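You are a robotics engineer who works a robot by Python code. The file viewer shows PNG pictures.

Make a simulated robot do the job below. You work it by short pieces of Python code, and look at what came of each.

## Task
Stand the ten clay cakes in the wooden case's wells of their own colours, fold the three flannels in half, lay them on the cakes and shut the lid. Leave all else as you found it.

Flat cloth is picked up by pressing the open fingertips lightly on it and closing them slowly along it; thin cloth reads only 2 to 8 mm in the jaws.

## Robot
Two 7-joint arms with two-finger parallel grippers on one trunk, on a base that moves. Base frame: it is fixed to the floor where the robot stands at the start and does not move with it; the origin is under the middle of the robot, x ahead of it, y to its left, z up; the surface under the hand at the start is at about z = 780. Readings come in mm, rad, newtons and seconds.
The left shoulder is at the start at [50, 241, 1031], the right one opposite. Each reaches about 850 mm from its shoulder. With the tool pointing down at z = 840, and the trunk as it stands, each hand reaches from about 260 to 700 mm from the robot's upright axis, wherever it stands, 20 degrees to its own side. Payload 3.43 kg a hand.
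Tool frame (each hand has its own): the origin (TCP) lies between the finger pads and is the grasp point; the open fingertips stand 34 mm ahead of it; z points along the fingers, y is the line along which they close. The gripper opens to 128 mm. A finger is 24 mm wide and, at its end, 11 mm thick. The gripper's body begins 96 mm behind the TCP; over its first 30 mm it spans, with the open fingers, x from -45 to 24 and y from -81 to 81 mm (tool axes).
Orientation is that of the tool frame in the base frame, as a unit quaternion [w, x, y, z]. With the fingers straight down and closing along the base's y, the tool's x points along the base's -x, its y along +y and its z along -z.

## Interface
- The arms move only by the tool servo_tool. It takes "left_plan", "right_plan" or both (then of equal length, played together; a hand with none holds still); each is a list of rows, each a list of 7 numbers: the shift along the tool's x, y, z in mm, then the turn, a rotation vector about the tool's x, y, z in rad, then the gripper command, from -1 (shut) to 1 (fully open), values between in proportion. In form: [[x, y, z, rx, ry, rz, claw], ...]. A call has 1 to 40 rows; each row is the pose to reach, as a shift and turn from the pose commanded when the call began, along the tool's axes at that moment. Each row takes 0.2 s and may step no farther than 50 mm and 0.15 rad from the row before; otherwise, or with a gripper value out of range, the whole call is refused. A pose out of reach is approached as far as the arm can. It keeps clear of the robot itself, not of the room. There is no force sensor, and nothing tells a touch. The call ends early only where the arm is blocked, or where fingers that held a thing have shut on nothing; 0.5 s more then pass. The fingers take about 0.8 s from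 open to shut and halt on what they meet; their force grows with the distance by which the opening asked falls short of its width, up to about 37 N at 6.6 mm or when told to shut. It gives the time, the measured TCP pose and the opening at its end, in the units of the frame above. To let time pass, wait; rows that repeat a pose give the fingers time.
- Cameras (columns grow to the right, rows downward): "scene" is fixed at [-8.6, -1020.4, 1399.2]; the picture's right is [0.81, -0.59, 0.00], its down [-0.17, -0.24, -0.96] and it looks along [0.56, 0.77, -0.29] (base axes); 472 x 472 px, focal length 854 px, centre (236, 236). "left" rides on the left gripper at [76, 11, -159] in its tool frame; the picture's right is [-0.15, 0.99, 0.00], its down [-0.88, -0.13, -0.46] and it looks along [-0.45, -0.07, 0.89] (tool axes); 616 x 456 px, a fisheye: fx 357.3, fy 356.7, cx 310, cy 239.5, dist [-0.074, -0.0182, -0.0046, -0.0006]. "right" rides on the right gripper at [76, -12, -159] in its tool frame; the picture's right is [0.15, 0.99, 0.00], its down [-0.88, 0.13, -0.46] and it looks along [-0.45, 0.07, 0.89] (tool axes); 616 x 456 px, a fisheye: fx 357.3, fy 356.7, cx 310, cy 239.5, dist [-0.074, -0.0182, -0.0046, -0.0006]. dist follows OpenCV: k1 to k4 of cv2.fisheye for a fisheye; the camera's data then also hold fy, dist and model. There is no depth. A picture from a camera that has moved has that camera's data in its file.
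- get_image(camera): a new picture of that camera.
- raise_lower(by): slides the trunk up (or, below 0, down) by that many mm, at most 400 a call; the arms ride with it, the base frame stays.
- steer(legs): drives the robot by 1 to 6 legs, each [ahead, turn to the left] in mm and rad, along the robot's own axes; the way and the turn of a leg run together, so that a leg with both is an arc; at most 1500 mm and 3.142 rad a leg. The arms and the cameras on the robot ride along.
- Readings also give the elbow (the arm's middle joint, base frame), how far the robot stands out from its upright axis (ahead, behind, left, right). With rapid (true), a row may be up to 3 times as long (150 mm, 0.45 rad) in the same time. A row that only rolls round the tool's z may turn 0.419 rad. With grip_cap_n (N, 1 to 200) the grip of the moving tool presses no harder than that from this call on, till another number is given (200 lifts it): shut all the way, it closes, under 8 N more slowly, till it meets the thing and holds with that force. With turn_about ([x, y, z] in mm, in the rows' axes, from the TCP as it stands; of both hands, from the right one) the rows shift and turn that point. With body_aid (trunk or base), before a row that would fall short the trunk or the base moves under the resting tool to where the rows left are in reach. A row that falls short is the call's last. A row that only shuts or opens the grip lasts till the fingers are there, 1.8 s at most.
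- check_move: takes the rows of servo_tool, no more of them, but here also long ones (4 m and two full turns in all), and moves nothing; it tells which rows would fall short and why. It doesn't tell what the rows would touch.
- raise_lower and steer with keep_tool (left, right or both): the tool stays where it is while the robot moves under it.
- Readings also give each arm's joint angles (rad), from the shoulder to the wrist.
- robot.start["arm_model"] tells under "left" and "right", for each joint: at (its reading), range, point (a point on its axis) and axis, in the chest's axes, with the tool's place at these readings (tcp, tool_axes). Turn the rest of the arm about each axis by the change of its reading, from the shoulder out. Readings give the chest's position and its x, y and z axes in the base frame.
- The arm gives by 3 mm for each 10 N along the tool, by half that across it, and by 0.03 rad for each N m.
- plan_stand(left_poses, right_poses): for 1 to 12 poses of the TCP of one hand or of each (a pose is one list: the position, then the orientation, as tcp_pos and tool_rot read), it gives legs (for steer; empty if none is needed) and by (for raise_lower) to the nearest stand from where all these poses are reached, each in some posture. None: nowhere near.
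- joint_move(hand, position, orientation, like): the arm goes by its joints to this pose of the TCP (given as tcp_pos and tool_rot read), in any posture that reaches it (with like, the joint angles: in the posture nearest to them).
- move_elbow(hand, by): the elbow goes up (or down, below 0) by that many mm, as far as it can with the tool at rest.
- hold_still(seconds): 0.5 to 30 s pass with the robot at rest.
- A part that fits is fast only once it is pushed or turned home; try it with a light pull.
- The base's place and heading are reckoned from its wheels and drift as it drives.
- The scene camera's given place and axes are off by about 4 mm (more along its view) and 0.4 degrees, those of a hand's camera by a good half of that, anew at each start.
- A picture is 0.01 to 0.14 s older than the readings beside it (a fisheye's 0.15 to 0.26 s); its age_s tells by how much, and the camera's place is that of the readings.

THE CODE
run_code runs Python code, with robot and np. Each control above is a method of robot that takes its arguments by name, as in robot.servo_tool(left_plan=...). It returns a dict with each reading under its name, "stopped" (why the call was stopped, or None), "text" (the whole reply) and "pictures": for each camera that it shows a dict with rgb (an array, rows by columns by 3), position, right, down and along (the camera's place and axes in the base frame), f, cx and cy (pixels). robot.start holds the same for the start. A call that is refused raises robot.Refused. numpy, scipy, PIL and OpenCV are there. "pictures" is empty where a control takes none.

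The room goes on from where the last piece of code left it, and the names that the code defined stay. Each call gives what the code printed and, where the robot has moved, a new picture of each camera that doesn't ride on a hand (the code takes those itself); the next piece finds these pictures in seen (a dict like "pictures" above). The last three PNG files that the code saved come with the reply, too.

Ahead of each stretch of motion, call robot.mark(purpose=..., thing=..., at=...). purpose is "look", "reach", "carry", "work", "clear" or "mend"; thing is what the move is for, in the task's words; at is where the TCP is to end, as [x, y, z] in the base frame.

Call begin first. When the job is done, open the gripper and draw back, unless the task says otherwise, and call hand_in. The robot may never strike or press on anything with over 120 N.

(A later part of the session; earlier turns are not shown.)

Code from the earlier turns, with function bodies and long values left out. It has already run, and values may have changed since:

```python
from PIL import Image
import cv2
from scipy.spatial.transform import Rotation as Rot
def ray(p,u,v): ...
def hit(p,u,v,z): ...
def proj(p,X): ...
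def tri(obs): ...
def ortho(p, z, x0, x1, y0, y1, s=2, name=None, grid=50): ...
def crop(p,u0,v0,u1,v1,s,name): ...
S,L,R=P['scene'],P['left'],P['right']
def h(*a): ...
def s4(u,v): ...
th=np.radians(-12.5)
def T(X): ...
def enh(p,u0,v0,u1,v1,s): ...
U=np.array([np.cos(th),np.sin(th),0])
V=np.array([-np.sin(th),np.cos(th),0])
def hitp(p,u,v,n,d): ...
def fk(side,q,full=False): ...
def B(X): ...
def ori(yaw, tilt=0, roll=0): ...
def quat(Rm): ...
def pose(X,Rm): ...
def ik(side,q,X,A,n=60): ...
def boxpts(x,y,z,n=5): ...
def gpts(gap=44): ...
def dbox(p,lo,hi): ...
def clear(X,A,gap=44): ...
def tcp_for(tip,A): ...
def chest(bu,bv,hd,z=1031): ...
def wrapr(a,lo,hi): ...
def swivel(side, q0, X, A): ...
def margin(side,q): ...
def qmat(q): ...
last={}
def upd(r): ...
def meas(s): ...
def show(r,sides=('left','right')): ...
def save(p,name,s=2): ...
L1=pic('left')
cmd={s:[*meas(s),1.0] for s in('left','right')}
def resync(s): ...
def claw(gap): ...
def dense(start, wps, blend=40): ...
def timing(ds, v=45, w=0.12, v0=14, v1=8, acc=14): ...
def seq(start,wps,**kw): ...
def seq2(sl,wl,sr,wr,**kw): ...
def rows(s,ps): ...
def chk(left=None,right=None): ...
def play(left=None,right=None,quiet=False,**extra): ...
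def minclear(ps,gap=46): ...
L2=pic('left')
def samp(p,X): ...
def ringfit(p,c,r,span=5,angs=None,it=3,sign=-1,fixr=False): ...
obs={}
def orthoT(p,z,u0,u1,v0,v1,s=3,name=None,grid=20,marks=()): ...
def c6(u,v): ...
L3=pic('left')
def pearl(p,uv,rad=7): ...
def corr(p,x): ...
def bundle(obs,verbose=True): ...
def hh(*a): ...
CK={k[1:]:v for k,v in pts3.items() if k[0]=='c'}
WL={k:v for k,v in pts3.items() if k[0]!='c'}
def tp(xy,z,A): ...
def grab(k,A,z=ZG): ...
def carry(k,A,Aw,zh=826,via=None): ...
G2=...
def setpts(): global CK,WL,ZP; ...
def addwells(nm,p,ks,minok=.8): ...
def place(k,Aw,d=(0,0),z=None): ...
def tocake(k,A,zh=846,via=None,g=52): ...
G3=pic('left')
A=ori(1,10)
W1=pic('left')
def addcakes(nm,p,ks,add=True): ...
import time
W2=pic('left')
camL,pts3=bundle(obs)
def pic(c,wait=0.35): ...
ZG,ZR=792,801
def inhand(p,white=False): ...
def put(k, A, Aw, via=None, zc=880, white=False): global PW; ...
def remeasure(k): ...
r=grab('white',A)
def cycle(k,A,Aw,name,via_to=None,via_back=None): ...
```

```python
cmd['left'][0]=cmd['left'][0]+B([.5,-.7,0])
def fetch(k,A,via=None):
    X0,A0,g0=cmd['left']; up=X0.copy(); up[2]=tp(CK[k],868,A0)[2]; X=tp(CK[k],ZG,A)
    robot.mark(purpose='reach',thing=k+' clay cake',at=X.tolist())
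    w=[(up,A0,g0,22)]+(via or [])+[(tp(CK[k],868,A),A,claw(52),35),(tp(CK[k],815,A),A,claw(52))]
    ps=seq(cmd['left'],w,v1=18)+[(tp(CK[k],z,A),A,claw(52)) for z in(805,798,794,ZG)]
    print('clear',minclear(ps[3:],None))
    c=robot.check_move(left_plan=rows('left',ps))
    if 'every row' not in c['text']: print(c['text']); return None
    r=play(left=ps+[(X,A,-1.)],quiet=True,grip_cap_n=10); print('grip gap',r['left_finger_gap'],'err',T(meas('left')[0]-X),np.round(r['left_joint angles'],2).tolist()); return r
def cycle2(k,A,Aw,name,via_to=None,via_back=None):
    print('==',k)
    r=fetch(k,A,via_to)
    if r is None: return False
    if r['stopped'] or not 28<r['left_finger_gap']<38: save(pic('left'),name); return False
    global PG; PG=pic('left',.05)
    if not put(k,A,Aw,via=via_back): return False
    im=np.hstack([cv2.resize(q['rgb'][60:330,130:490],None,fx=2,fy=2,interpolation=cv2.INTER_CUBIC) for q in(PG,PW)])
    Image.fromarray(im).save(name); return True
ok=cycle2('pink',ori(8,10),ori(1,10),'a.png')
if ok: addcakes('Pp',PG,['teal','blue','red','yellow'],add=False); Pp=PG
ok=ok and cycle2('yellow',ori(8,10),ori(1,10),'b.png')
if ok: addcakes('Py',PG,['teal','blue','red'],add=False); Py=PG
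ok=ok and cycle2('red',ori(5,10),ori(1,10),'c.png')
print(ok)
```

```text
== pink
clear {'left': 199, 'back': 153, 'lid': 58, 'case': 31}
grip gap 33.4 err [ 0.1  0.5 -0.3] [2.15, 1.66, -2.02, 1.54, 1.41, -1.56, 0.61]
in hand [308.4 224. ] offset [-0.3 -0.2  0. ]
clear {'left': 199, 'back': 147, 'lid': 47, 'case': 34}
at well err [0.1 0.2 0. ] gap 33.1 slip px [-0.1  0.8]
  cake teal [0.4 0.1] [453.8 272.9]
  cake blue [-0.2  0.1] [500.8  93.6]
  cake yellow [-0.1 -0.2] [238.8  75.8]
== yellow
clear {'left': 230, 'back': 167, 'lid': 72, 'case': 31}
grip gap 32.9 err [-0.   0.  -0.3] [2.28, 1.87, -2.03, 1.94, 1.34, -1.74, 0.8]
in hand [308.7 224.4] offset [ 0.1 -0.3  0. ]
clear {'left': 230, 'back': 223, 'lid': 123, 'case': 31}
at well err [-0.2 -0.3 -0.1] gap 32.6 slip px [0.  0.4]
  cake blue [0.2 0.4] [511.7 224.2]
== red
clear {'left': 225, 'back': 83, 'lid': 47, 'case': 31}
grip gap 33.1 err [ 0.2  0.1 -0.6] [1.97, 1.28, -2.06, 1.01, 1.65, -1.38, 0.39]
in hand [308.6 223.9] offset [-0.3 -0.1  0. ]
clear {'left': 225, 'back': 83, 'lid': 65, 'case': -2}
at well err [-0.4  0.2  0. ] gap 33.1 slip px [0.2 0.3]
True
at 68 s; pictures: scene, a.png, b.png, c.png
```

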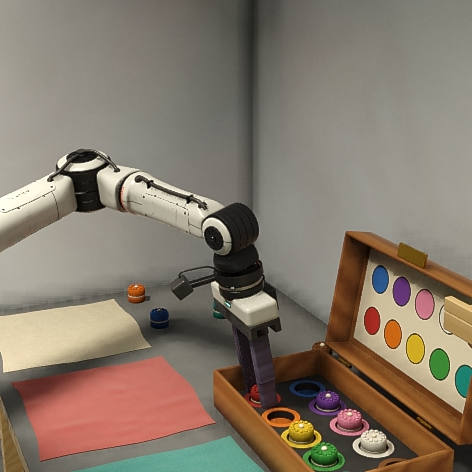

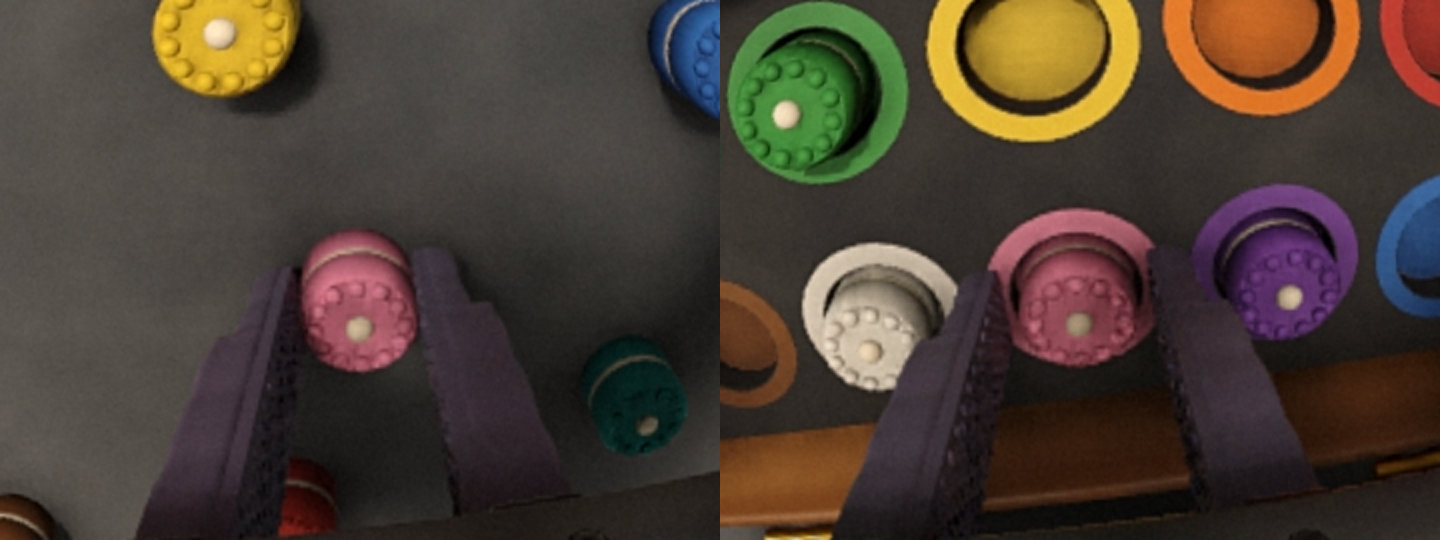

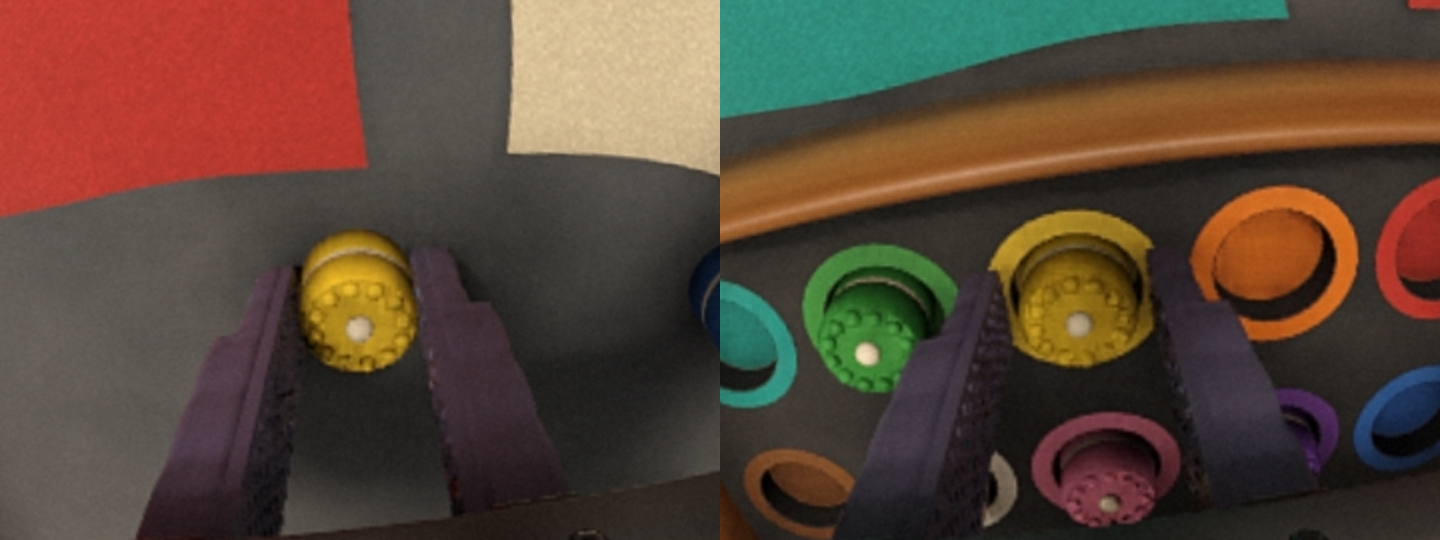

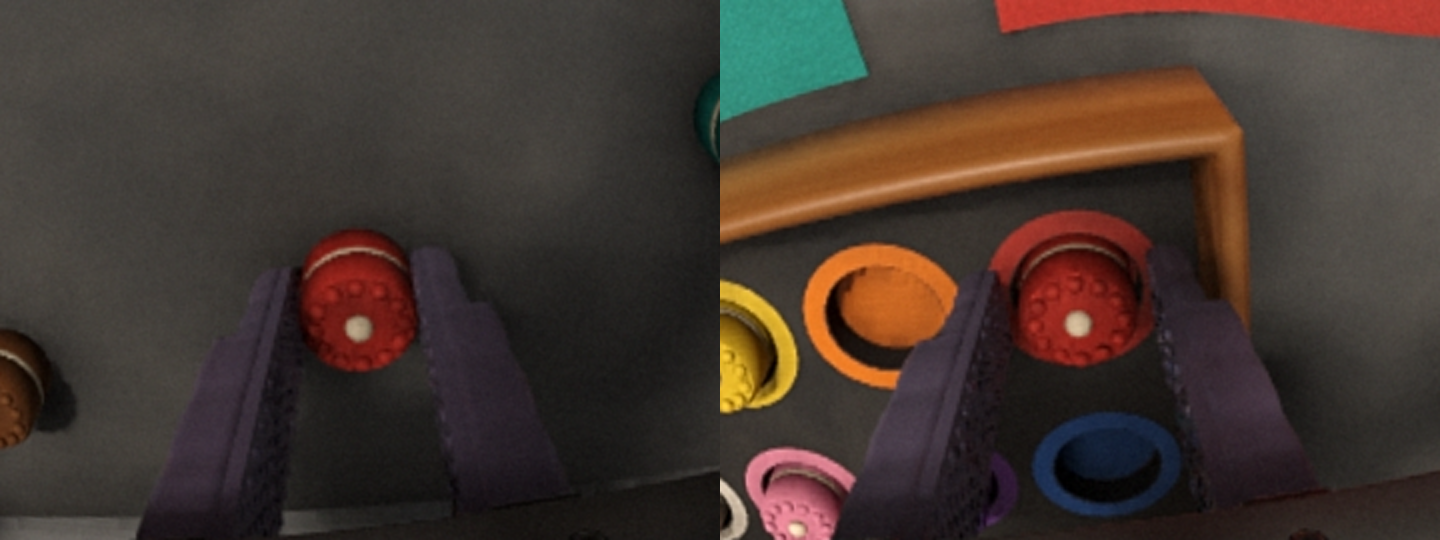

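```python
WALL=592
def clear(X,A,gap=44):
    p=gpts(gap)@A.T+X; p=np.stack([p@U,p@V,p[:,2]],-1)
    a=np.radians(9.5); q=p-[830,0,838]; pl=np.stack([q[:,0]*np.cos(a)-q[:,2]*np.sin(a),q[:,1],q[:,0]*np.sin(a)+q[:,2]*np.cos(a)],-1)
    return dict(left=round(WALL-p[:,1].max()),back=round(938-p[:,0].max()),lid=round(dbox(pl,[0,-246,0],[45,86,190])),
      case=round(min(dbox(p,[639,76,780],[826,84,837]),dbox(p,[642,-247,780],[829,-239,837]),dbox(p,[639,-247,780],[649,84,837]),dbox(p,[817,-247,780],[829,84,837]))))
ok=cycle2('teal',ori(15,10),ori(1,10),'a.png')
if ok: Pt=PG
ok=ok and cycle2('blue',ori(25,10),ori(1,10),'b.png')
if ok: Pb=PG; save(Pb,'c.png')
print(ok)
```

```text
== teal
clear {'left': 105, 'back': 116, 'lid': 97, 'case': 29}
grip gap 32.9 err [ 0.2  0.1 -0.4] [2.02, 1.58, -1.92, 1.11, 1.46, -1.5, 0.38]
in hand [308.3 223.1] offset [-0.9 -0.2  0. ]
clear {'left': 105, 'back': 116, 'lid': 74, 'case': 5}
at well err [-0.5 -0.1 -0.1] gap 32.9 slip px [-0.1  0.9]
== blue
clear {'left': 103, 'back': 213, 'lid': 122, 'case': 29}
grip gap 32.9 err [ 0.   0.1 -0.7] [1.82, 1.98, -1.63, 1.7, 1.38, -1.63, 0.74]
in hand [308.9 224.3] offset [-0.4  0.1  0. ]
clear {'left': 103, 'back': 141, 'lid': 44, 'case': 5}
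at well err [0.1 0.5 0. ] gap 32.9 slip px [-0.1  0.4]
True
at 91 s; pictures: scene, a.png, b.png, c.png
```

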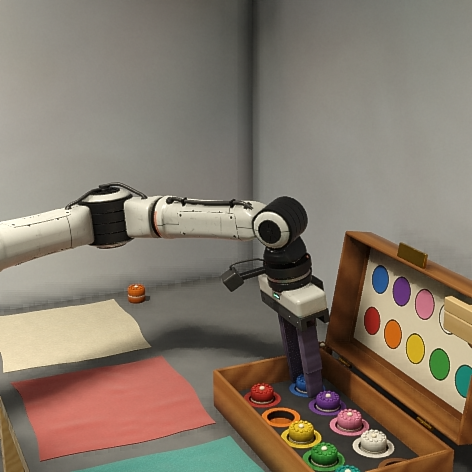

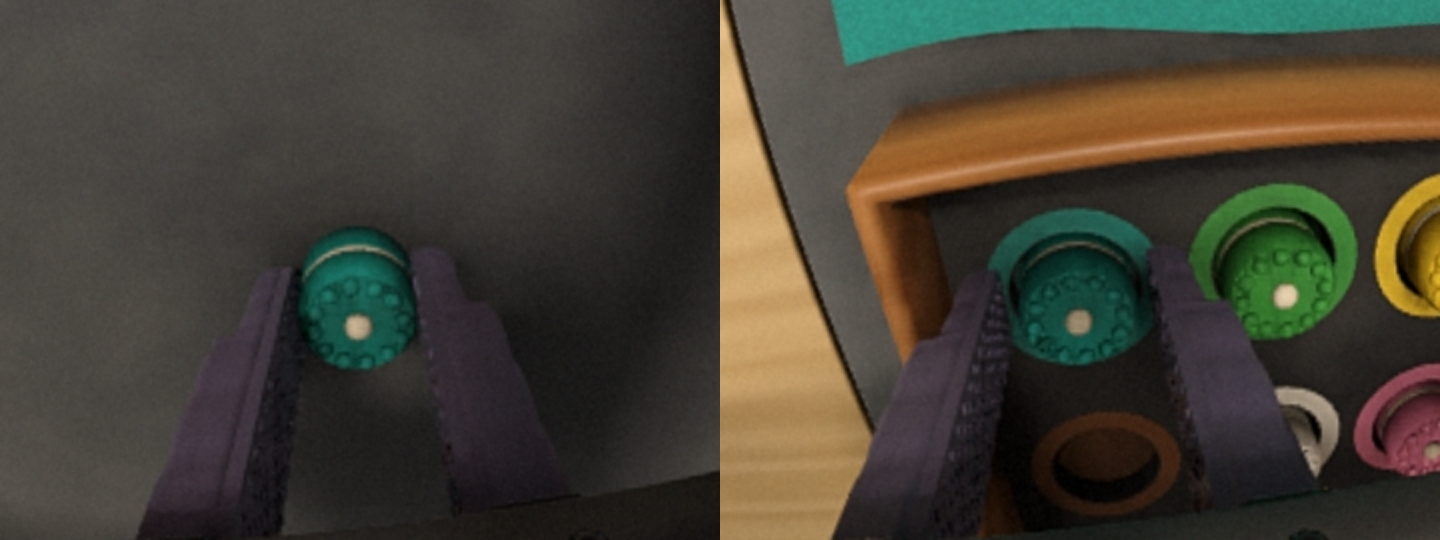

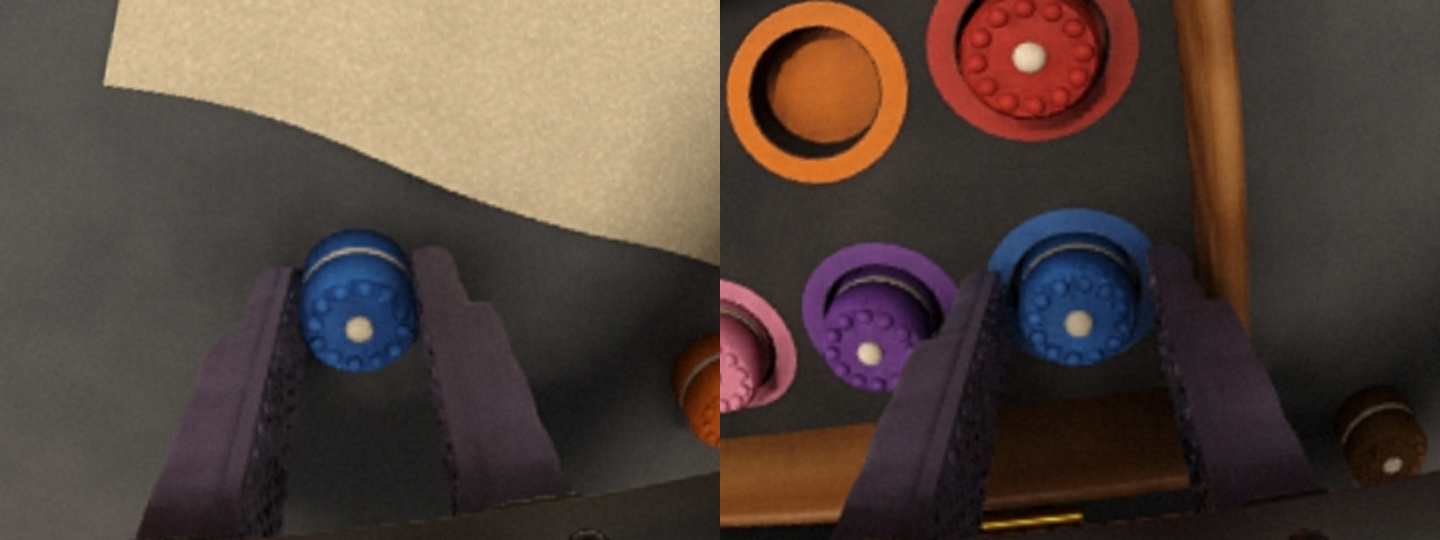

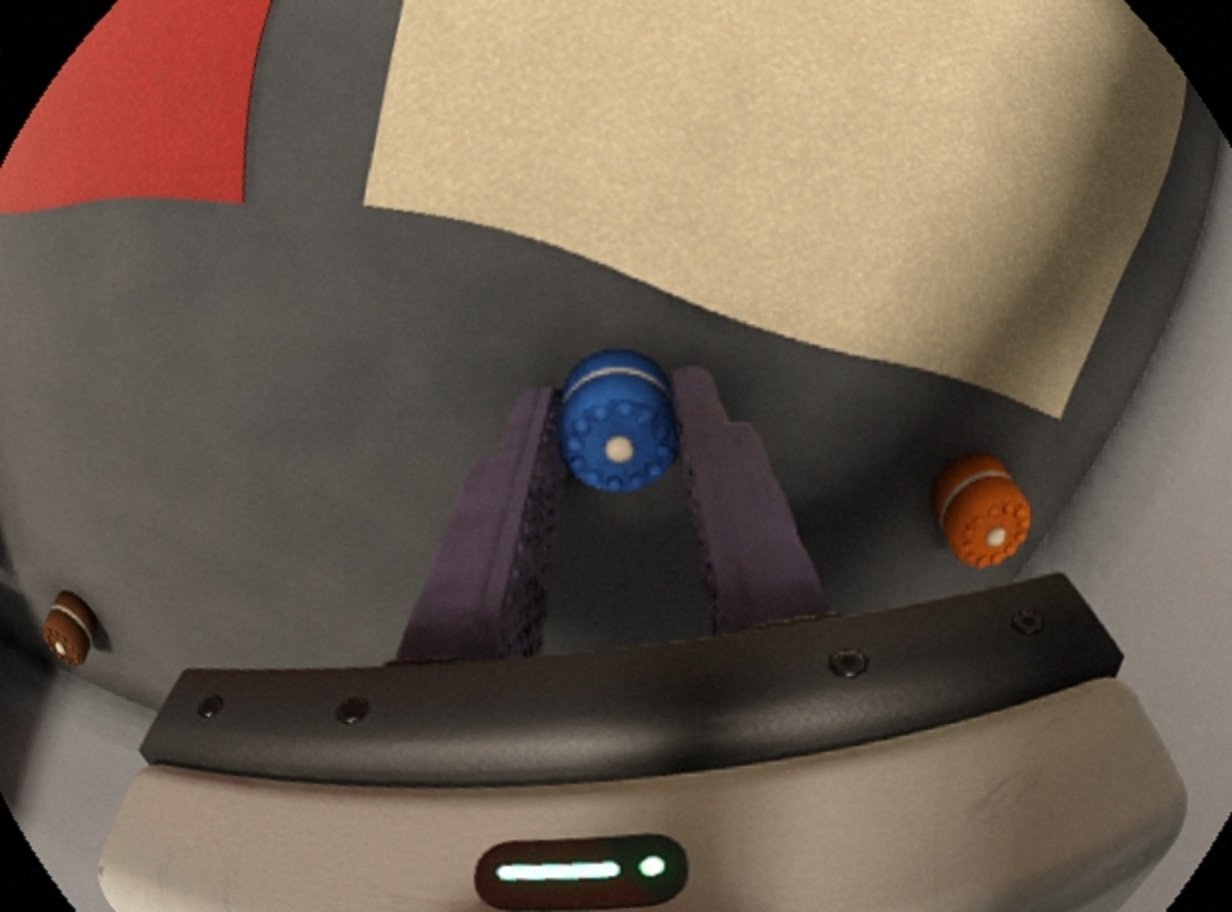

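```python
cb=corr(Pb,camL)
uv=pearl(Pb,(497.5,268),5); CK['orange']=hit(cb,*uv,ZP); print('orange',T(CK['orange']))
for uv in [(1040,545),(1100,450),(1160,335),(1205,215)]: print('wall',T(hit(cb,uv[0]/2,uv[1]/2,780)))
cw=corr(W2,camL)
for uv in [(560,650),(1080,563),(1200,527)]: print('back wall',T(hit(cw,uv[0]/2,uv[1]/2,780)))
addcakes('x',PW,['brown'],add=False); print(T(CK['brown']))
for yw in [55,65,75,85]:
    for tl in[10,15,20]:
        A_=ori(yw,tl); print('orange',yw,tl,clear(tp(CK['orange'],ZG,A_),A_,52)['left'],end=' | ')
    print()
for yw in [0,-20,-35,-50,-65]:
    for tl in[15,20,25]:
        A_=ori(yw,tl); cs=[clear(tp(CK['brown'],z,A_),A_,52) for z in(ZG,830,880)]; print('brown',yw,tl,min(c['lid'] for c in cs),min(c['back'] for c in cs),end=' | ')
    print()
save(PW,'a.png')
```

```text
orange [654.2 546.  807.7]
wall [670.3 605.5 780. ]
wall [617.3 603.3 780. ]
wall [558.9 601.8 780. ]
wall [497.  601.3 780. ]
back wall [942.8  93.6 780. ]
back wall [938.4 398.4 780. ]
back wall [935.8 525.5 780. ]
  cake brown [0.2 0.3] [465.9 292.2]
[859.2 152.  807.7]
orange 55 10 -18 | orange 55 15 -9 | orange 55 20 1 | 
orange 65 10 -8 | orange 65 15 3 | orange 65 20 14 | 
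orange 75 10 4 | orange 75 15 16 | orange 75 20 25 | 
orange 85 10 17 | orange 85 15 29 | orange 85 20 32 | 
brown 0 15 -15 67 | brown 0 20 -12 67 | brown 0 25 0 68 | 
brown -20 15 1 42 | brown -20 20 12 53 | brown -20 25 24 56 | 
brown -35 15 16 24 | brown -35 20 28 34 | brown -35 25 29 44 | 
brown -50 15 32 10 | brown -50 20 34 18 | brown -50 25 34 26 | 
brown -65 15 40 1 | brown -65 20 40 6 | brown -65 25 41 11 |
at 91 s; pictures: a.png
```

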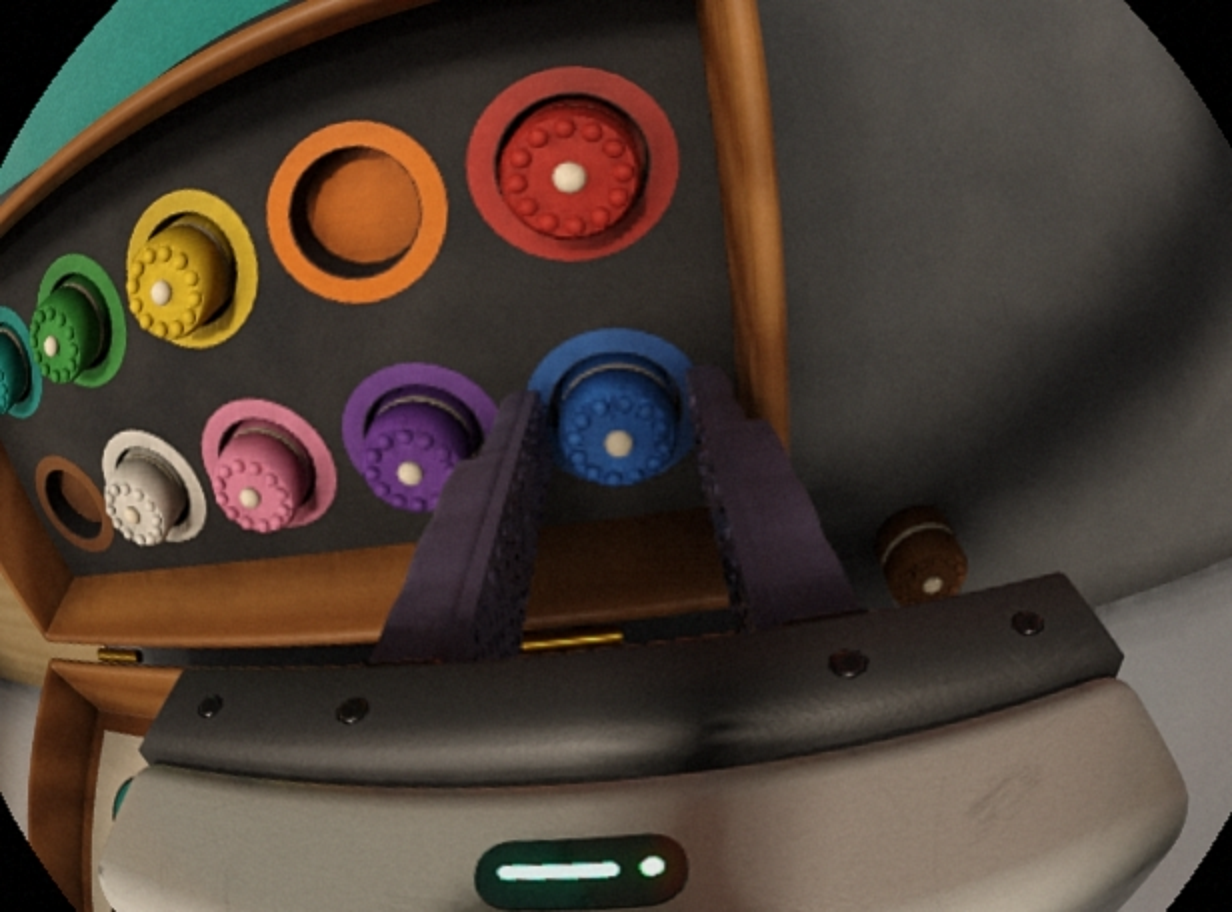

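```python
WALL=602
def dry(k,A,Aw,start,via_to=None,via_back=None):
    X0,A0,g0=start; up=X0.copy(); up[2]=tp(CK[k],868,A0)[2]
    w=[(up,A0,g0,22)]+(via_to or [])+[(tp(CK[k],868,A),A,claw(52),35),(tp(CK[k],ZG,A),A,claw(52))]
    ps=seq(start,w); print('to',len(ps),minclear(ps[3:],None))
    s=(tp(CK[k],ZG,A),A,-1.)
    w=[(tp(CK[k],880,A),A,-1.,35)]+(via_back or [])+[(tp(WL[k],880,Aw),Aw,-1.,30),(tp(WL[k],802,Aw),Aw,-1.)]
    p2=seq(s,w); print('back',len(p2),minclear(p2,35)); return ps,p2
Ao,Aow=ori(75,15),ori(1,15)
ps,p2=dry('orange',Ao,Aow,cmd['left']); chk(left=ps)
Ab,Abw=ori(-35,17),ori(-3,17)
Av=ori(-22,17)
vb=[(tp(B([775,130,0]),885,Av),Av,claw(52),60)]; vb2=[(tp(B([775,130,0]),885,Av),Av,-1.,60)]
dry('brown',Ab,Abw,p2[-1][:2]+(claw(42),),vb,vb2)
```

```text
to 18 {'left': 26, 'back': 144, 'lid': 58, 'case': 29}
back 19 {'left': 26, 'back': 199, 'lid': 119, 'case': 25}
every row is in reach
to 12 {'left': 331, 'back': 28, 'lid': 21, 'case': 33}
back 16 {'left': 331, 'back': 28, 'lid': 24, 'case': 5}
at 91 s; pictures: scene
```

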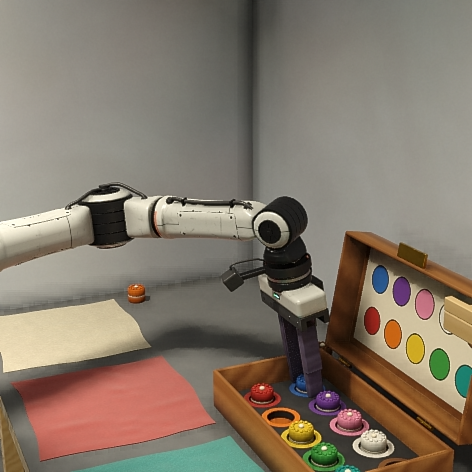

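```python
ZR=802; ZG=792.5
ok=cycle2('orange',Ao,Aow,'a.png')
if ok: Po=PG
ZR=802.5
ok=ok and cycle2('brown',Ab,Abw,'b.png',vb,vb2)
print(ok); save(PW,'c.png')
```

```text
== orange
clear {'left': 26, 'back': 144, 'lid': 58, 'case': 29}
grip gap 32.6 err [ 0.6 -0.6 -0.5] [1.73, 1.93, -1.57, 1.34, 1.23, -1.63, 1.28]
in hand [308.8 224.7] offset [-1.1  0.5  0. ]
clear {'left': 26, 'back': 199, 'lid': 118, 'case': 27}
at well err [ 0.5 -0.4  0.1] gap 32.6 slip px [-0.5  0.1]
== brown
clear {'left': 331, 'back': 28, 'lid': 21, 'case': 33}
grip gap 32.9 err [ 0.1 -0.3 -0.7] [1.51, 1.17, -1.39, 1.04, 1.53, -1.37, -0.15]
in hand [309.  227.1] offset [ 0.4 -0.5  0. ]
clear {'left': 331, 'back': 28, 'lid': 24, 'case': 6}
at well err [ 0.1 -0.1  0.3] gap 32.9 slip px [ 0.1 -0.5]
True
at 113 s; pictures: scene, a.png, b.png, c.png
```

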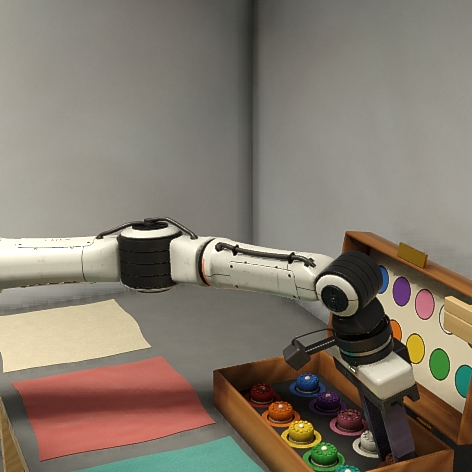

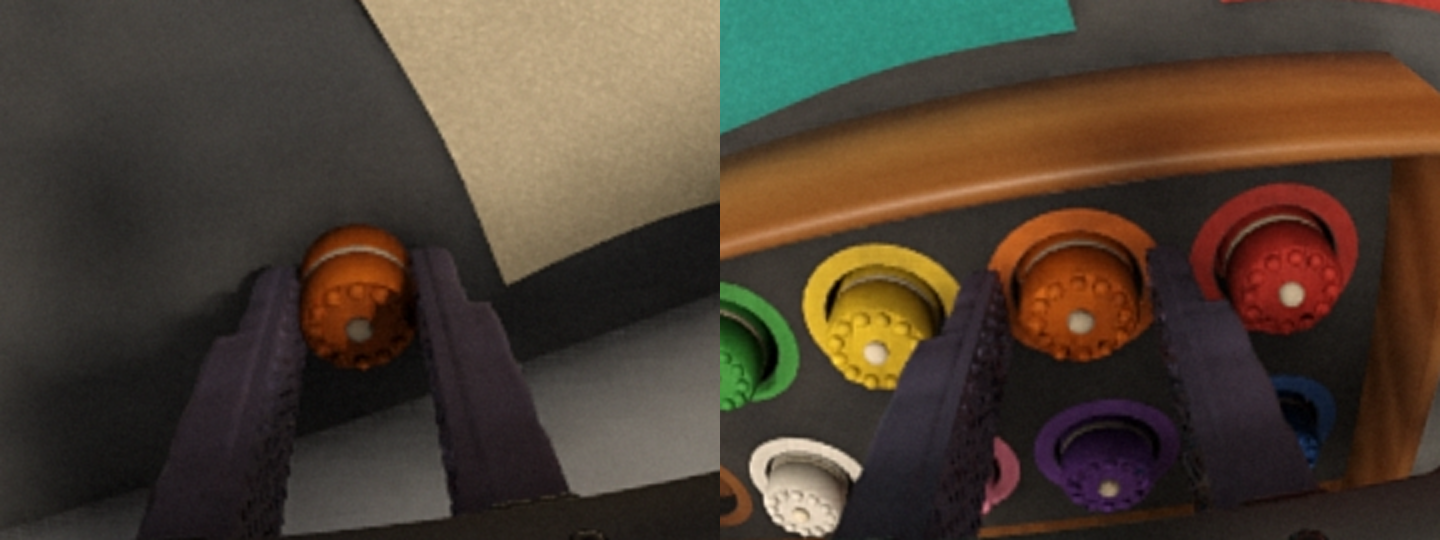

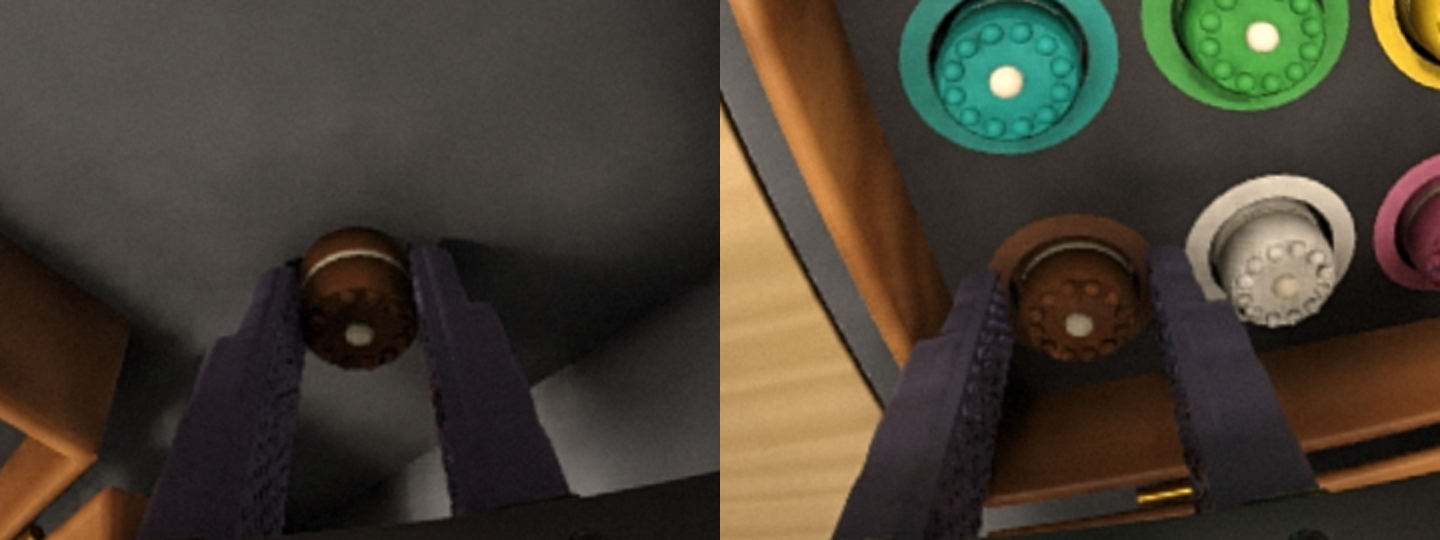

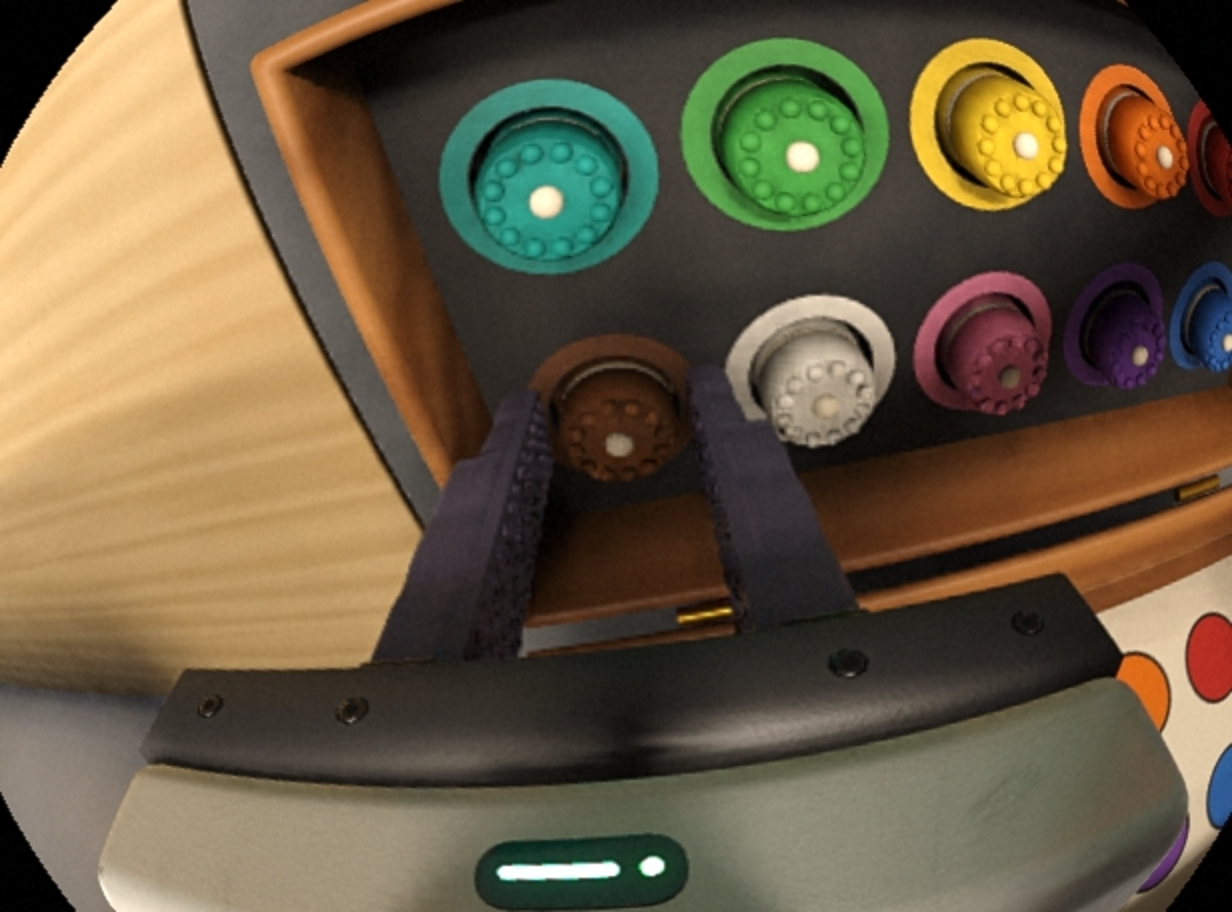

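```python
R0=np.array([[-1,0,0],[0,1,0],[0,0,-1.]])
def ori2(yaw,lean=0,side=0):
    E=Rot.from_euler
    return (E('z',th)*E('y',-np.radians(lean))*E('x',np.radians(side))*E('z',np.radians(yaw))).as_matrix()@R0
print(T(ori2(-90,20,10)[:,2]*100))
print(T(last['chest position']),np.degrees(last['robot x, y, heading'][2]-th))
def best(side,q0,tip,A,bu,bv,hd,cz=1031):
    c0,Rc=chest(bu,bv,hd,cz); X=tcp_for(B(tip),A)
    o=swivel(side,q0,Rc.T@(X-c0),Rc.T@A)
    if not o: return 'far'
    b=max(o,key=lambda t:margin(side,t[0]))
    return f"{margin(side,b[0]):.2f} {np.round(b[0],1).tolist()} elb {T(Rc@b[1][3]+c0).round()}"
qL=[1.8,.6,-1.7,1.5,1.4,-1.5,-.3]; qR=[0.3,1.5,0.3,1.6,-1.3,1.6,-1.2]; qR2=[1.8,.6,1.7,1.5,1.6,1.5,-1.]
print('right now',np.round(last['right_joint angles'],2))
for nm,hd,vc,sd in [('teal',0,-137,(-4,4)),('red',0,154,(-4,6)),('beige',25,440,(14,24))]:
  for u,z,ln in [(497,780,0),(590,920,20),(505,790,25)]:
    print(nm,u,z,'L',best('left',qL,[u,vc+82,z],ori2(-90,ln,sd[0]),75,-15,hd),' R',best('right',qR,[u,vc-82,z],ori2(-90,ln,sd[1]),75,-15,hd))
for u,z,ln in[(800,935,35),(685,825,25)]:
  for yw in(0,-90):
    print('case',u,yw,'L',best('left',qL,[u,0,z],ori2(yw,ln,-4),75,-15,0),' R',best('right',qR,[u,-164,z],ori2(yw,ln,4),75,-15,0))
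```

```text
[ 33.7  17.4 -92.5]
[  72.6  -13.6 1029.5] -33.85228562608361
right now [-0.2  2.4  0.6  1.6 -0.8  1.8 -2.7]
teal 497 780 L 0.56 [1.7, 0.2, -1.7, 1.6, 1.7, -1.4, -0.2] elb [ 431.  256. 1074.]  R 0.17 [-1.0, 2.4, 0.9, 2.0, -1.2, 1.2, -0.6] elb [ 324. -463. 1149.]
teal 590 920 L 0.54 [2.0, 0.1, -1.7, 1.5, 1.7, -1.4, -0.2] elb [ 403.  249. 1167.]  R 0.23 [-0.9, 2.3, 1.1, 1.8, -1.3, 1.3, -0.6] elb [ 303. -466. 1175.]
teal 505 790 L 0.56 [1.8, 0.2, -1.8, 2.0, 1.3, -1.4, 0.3] elb [ 426.  255. 1101.]  R 0.14 [1.3, 1.1, -1.3, 2.4, -2.0, 1.5, -0.3] elb [ 289. -518.  995.]
red 497 780 L 0.56 [1.9, 1.0, -1.9, 2.0, 1.7, -1.4, -0.7] elb [ 299.  479. 1080.]  R -0.53 [-1.5, 3.1, 1.6, 1.5, -1.5, 1.5, -0.1] elb [ 435. -251. 1045.]
red 590 920 L 0.63 [2.2, 1.0, -1.9, 1.8, 1.7, -1.4, -0.7] elb [ 289.  468. 1138.]  R -0.55 [-1.2, 3.1, 1.6, 1.4, -1.6, 1.5, -0.2] elb [ 418. -243. 1133.]
red 505 790 L 0.15 [1.2, 1.2, -1.1, 2.4, 1.2, -1.5, -0.5] elb [241. 511. 990.]  R -0.52 [-1.6, 3.1, 1.6, 1.8, -2.0, 1.6, 0.2] elb [ 436. -254. 1026.]
beige 497 780 L 0.57 [1.8, 0.5, -2.0, 1.2, 1.6, -1.4, -1.4] elb [ 200.  470. 1090.]  R -0.62 [-1.6, 3.2, 1.5, 1.1, -1.6, 1.1, 0.0] elb [ 488.  -52. 1032.]
beige 590 920 L 0.67 [2.0, 0.5, -1.9, 1.0, 1.6, -1.3, -1.5] elb [ 202.  454. 1132.]  R -0.65 [-1.3, 3.2, 1.5, 1.0, -1.6, 1.2, -0.1] elb [ 473.  -48. 1114.]
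beige 505 790 L 0.82 [1.6, 0.9, -1.7, 1.7, 1.2, -1.2, -1.1] elb [ 102.  524. 1043.]  R -0.66 [-1.6, 3.2, 1.6, 1.4, -2.2, 1.3, 0.3] elb [ 481.  -41. 1019.]
case 800 0 L 0.44 [1.8, 0.0, -1.5, 0.8, 1.3, -1.3, 0.8] elb [ 428.  219. 1100.]  R -0.17 [-1.3, 2.7, 1.5, 1.1, -1.7, 1.2, -2.4] elb [ 407. -360. 1109.]
case 800 -90 L 0.44 [1.8, 0.0, -1.6, 0.8, 1.4, -1.3, -0.8] elb [ 427.  219. 1106.]  R -0.17 [-1.3, 2.7, 1.5, 1.1, -1.7, 1.2, -0.8] elb [ 407. -360. 1110.]
case 685 0 L 0.65 [1.7, 0.3, -1.6, 1.4, 1.3, -1.3, 1.2] elb [ 429.  284. 1061.]  R -0.02 [-1.2, 2.6, 1.1, 1.6, -1.6, 1.0, -2.1] elb [ 379. -406. 1130.]
case 685 -90 L 0.65 [1.7, 0.2, -1.7, 1.4, 1.3, -1.3, -0.4] elb [ 427.  283. 1074.]  R -0.03 [-1.1, 2.6, 1.1, 1.6, -1.5, 1.0, -0.5] elb [ 377. -401. 1141.]
at 113 s; pictures: none, as the robot has not moved
```

```python
qR=[1.7,.5,-1.6,1.6,-1.5,1.5,-.6]
for nm,hd,vc,sd in [('teal',0,-137,(-4,4)),('red',0,154,(-4,6)),('red',25,154,(-4,6)),('beige',25,440,(14,24))]:
  for u,z,ln in [(497,780,0),(590,920,20),(505,790,25)]:
    print(nm,hd,u,z,' R',best('right',qR,[u,vc-82,z],ori2(-90,ln,sd[1]),75,-15,hd))
for u,z,ln in[(800,935,35),(685,825,25)]:
  for yw in(0,-90):
    print('case',u,yw,' R',best('right',qR,[u,-164,z],ori2(yw,ln,4),75,-15,0))
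c0,Rc=chest(75,-15,0)
A_=ori2(-90,0,4); X_=tcp_for(B([497,-219,900]),A_)
o=swivel('right',qR,Rc.T@(X_-c0),Rc.T@A_); qb=max(o,key=lambda t:margin('right',t[0]))[0]; print(np.round(qb,2).tolist())
q0=np.array(last['right_joint angles'])
for s in np.linspace(0,1,9):
    x,a,pts,_=fk('right',q0+(qb-q0)*s,True); print(T(Rc@x+c0),T(Rc@pts[3]+c0),np.round(T(Rc@a[:,2]*10)))
Image.fromarray(np.hstack([orthoT(corr(L1,camL),780,330,660,-300,60,2,grid=50),orthoT(L,780,330,660,-20,620,2,grid=50)[:, :]])).save('a.png')
save(pic('right'),'b.png')
```

```text
teal 0 497 780  R 0.55 [1.8, 0.9, -1.7, 2.0, -1.4, 1.5, -0.5] elb [ 330. -487. 1065.]
teal 0 590 920  R 0.63 [2.2, 0.8, -1.9, 1.8, -1.4, 1.3, -0.6] elb [ 308. -471. 1160.]
teal 0 505 790  R 0.14 [1.3, 1.1, -1.3, 2.4, -2.0, 1.5, -0.3] elb [ 289. -518.  993.]
red 0 497 780  R 0.45 [1.6, 0.0, -1.6, 1.5, -1.5, 1.4, -0.1] elb [ 435. -250. 1054.]
red 0 590 920  R 0.42 [2.0, 0.0, -1.6, 1.4, -1.5, 1.4, -0.2] elb [ 412. -243. 1149.]
red 0 505 790  R 0.46 [1.6, 0.1, -1.6, 1.8, -2.0, 1.5, 0.2] elb [ 435. -253. 1052.]
red 25 497 780  R 0.57 [1.7, 0.6, -1.6, 1.9, -1.5, 1.4, 0.2] elb [ 529. -255. 1056.]
red 25 590 920  R 0.62 [2.2, 0.6, -1.9, 1.8, -1.4, 1.4, 0.0] elb [ 482. -255. 1197.]
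red 25 505 790  R 0.29 [1.6, 0.5, -1.6, 2.2, -2.0, 1.7, 0.5] elb [ 533. -222. 1030.]
beige 25 497 780  R 0.36 [1.6, -0.0, -1.6, 1.1, -1.6, 1.1, 0.0] elb [ 488.  -52. 1028.]
beige 25 590 920  R 0.33 [1.8, -0.1, -1.5, 1.0, -1.7, 1.3, -0.1] elb [ 475.  -47. 1105.]
beige 25 505 790  R 0.32 [1.5, -0.1, -1.5, 1.4, -2.2, 1.3, 0.3] elb [ 481.  -42. 1008.]
case 800 0  R 0.59 [1.9, 0.4, -1.8, 1.1, -1.6, 1.1, -2.4] elb [ 402. -357. 1130.]
case 800 -90  R 0.81 [1.9, 0.4, -1.7, 1.1, -1.7, 1.2, -0.8] elb [ 407. -360. 1111.]
case 685 0  R 0.79 [1.8, 0.6, -1.8, 1.6, -1.7, 1.2, -2.1] elb [ 384. -418. 1087.]
case 685 -90  R 0.79 [1.8, 0.6, -1.7, 1.6, -1.7, 1.2, -0.6] elb [ 385. -419. 1081.]
[2.27, 0.81, -2.02, 1.86, -1.06, 1.48, -0.64]
[ 457.4 -349.6 1083.5] [ 190.9 -468.8 1247.7] [ -0.   0. -10.]
[ 431.4 -428.5 1071.4] [ 128.4 -511.3 1208.2] [  1.   1. -10.]
[ 417.4 -463.8 1029.5] [  97.3 -542.8 1147.6] [ 2.  3. -9.]
[ 427.2 -451.4  980.5] [ 103.3 -561.4 1084.7] [ 2.  5. -9.]
[ 452.9 -399.9  945.7] [ 141.7 -566.3 1038.8] [ 1.  6. -8.]
[ 476.9 -328.3  931.4] [ 199.  -557.8 1024.1] [ 0.  6. -8.]
[ 488.2 -260.7  929. ] [ 256.4 -537.3 1045.7] [-1.  5. -8.]
[ 491.1 -220.   928.8] [ 295.8 -506.6 1098.9] [-1.  3. -9.]
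[ 497.  -221.4  933.9] [ 303.7 -468.1 1171.2] [ -0.   1. -10.]
at 113 s; pictures: a.png, b.png
```

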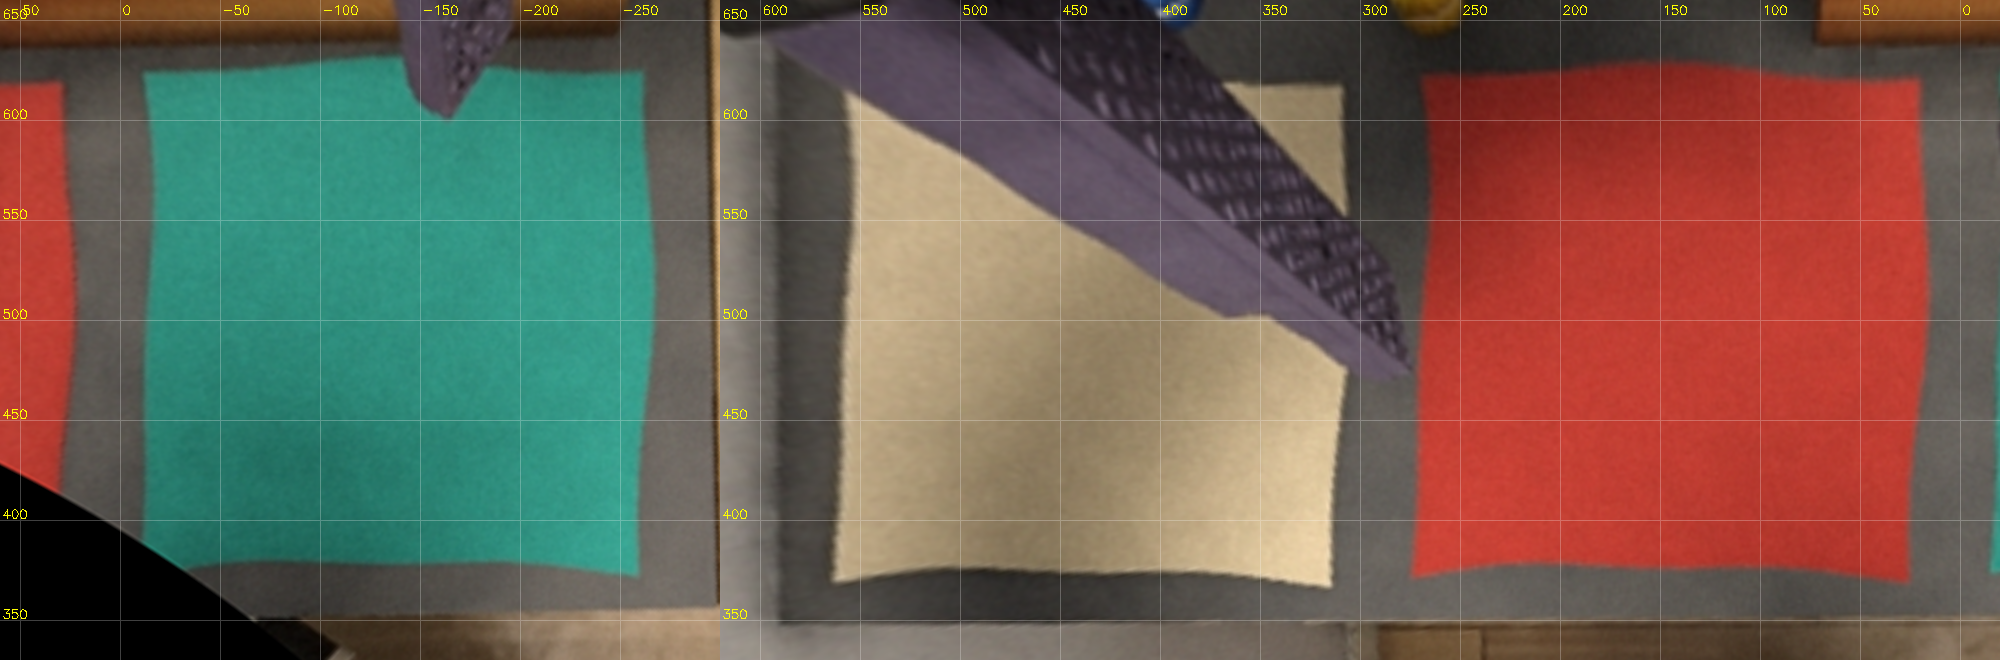

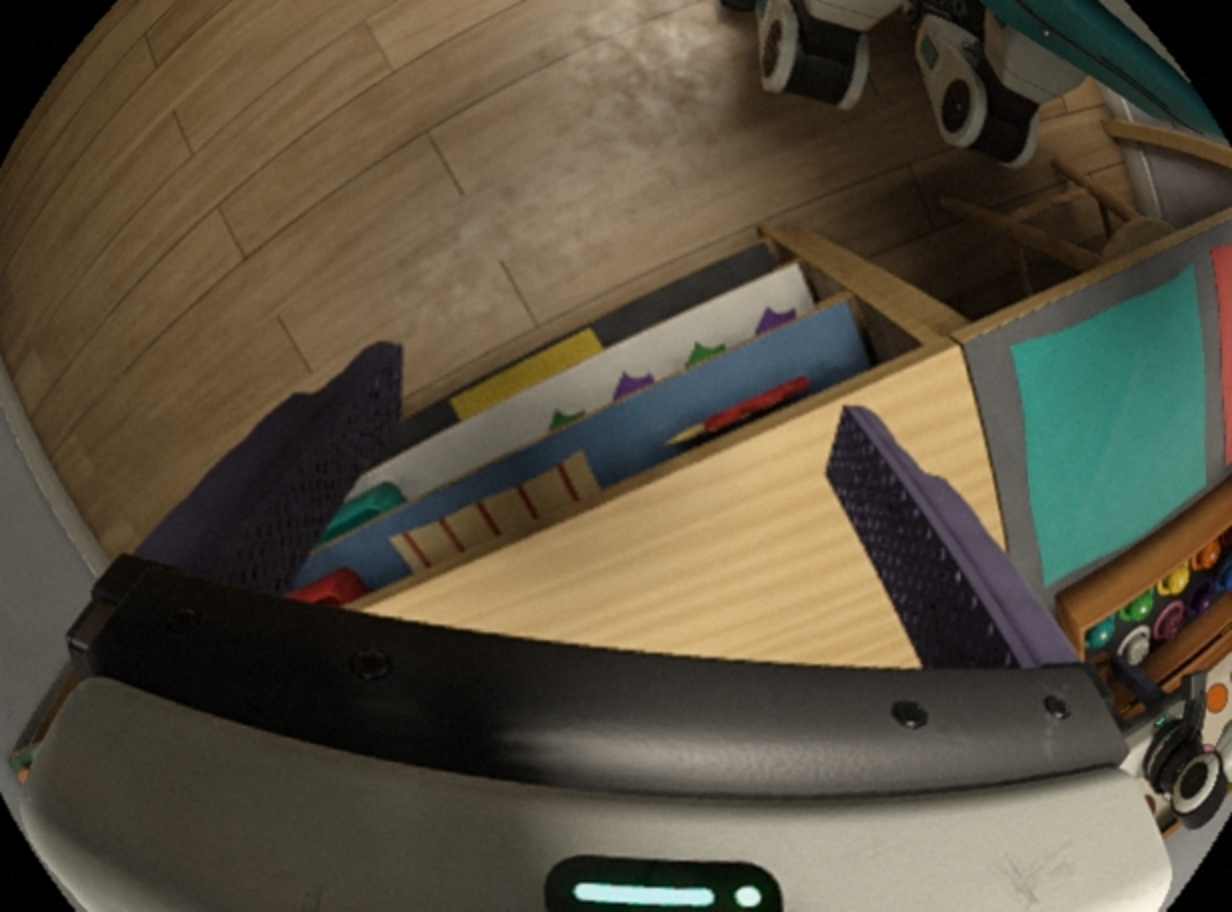

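```python
PR=pic('right')
print('stool legs',T(hit(PR,945/2,200/2,0)),T(hit(PR,1055/2,160/2,0)),'side panel',T(hit(PR,765/2,228/2,0)),'left leg',T(hit(PR,1105/2,125/2,0)))
def tipT(u,v,z,A): return tcp_for(B([u,v,z]),A)
X0,A0,g0=cmd['left']; AL=ori2(-89,0,-3); AR=ori2(-89,0,3)
XL=tipT(500,-52,885,AL)
ps=seq(cmd['left'],[(X0+[0,0,75],A0,g0,25),(XL,AL,claw(52))]); print(minclear(ps[3:],None)); c=chk(left=ps)
if 'every row' in c['text']:
    robot.mark(purpose='reach',thing='teal flannel',at=XL.tolist())
    r=play(left=ps)
    r=upd(robot.steer(legs=[[0,0.60]],keep_tool='left')); print(r['text'])
```

```text
stool legs [438.6  59.6   0. ] [429.2 367.    0. ] side panel [ 370.  -299.8    0. ] left leg [381.5 568.4   0. ]
{'left': 542, 'back': 165, 'lid': 70, 'case': 40}
every row is in reach
left rows 18 err [0.  0.4 0.2] rot err deg [-0.2  0.1 -0.2]
t 116.6 stopped None
  left T [500.  -49.9 919.2] gap 50.9 q [1.68, 0.93, -1.26, 2.08, 1.82, -1.82, 0.24] elb [ 545.9  245.  1059. ]
time: 122.1
left_tcp_pos: [475.8, -162.1, 918.7]
left_tool_rot: [0.014, 0.777, 0.628, -0.021]
left_finger_gap: 50.9
left_joint angles: [1.702, 0.099, -1.337, 1.463, 1.693, -1.778, -0.168]
left_elbow: [471.0, 140.0, 1076.0]
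right_tcp_pos: [367.9, -438.9, 1082.0]
right_tool_rot: [-0.001, 0.11, 0.994, -0.001]
right_finger_gap: 127.9
right_joint angles: [-0.225, 2.349, 0.623, 1.621, -0.785, 1.765, -2.672]
right_elbow: [82.0, -497.0, 1247.0]
trunk travel left (down, up): [-202.0, 199.0]
robot x, y, heading: [65.6, -30.0, -0.224]
stands out: [490.0, 280.0, 310.0, 530.0]
chest position: [67.8, -29.2, 1030.5]
chest axes: [[0.976, -0.2177, 0.0001], [0.2177, 0.976, 0.0002], [-0.0001, -0.0001, 1.0]]
at 122 s; pictures: scene
```

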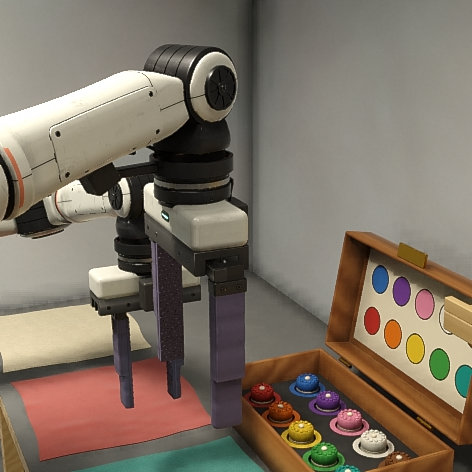

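```python
XR=tipT(500,-222,885,AR)
robot.mark(purpose='reach',thing='teal flannel',at=XR.tolist())
r=upd(robot.joint_move(hand='right',position=XR.tolist(),orientation=[float(a) for a in quat(AR)],like=[2.0,0.85,-1.8,1.92,-1.25,1.5,-0.58]))
show(r); resync('left'); resync('right')
FL=pic('left'); FR=pic('right'); save(FL,'a.png'); save(FR,'b.png')
```

```text
t 127.2 stopped None
  left T [499.6 -55.1 918.4] gap 50.9 q [1.71, 0.1, -1.34, 1.46, 1.7, -1.77, -0.17] elb [ 429.5  238.6 1077. ]
  right T [ 499.9 -224.   918.5] gap 127.9 q [2.02, 0.85, -1.74, 1.86, -1.21, 1.61, -0.6] elb [ 320.4 -474.9 1123. ]
at 127 s; pictures: scene, a.png, b.png
```

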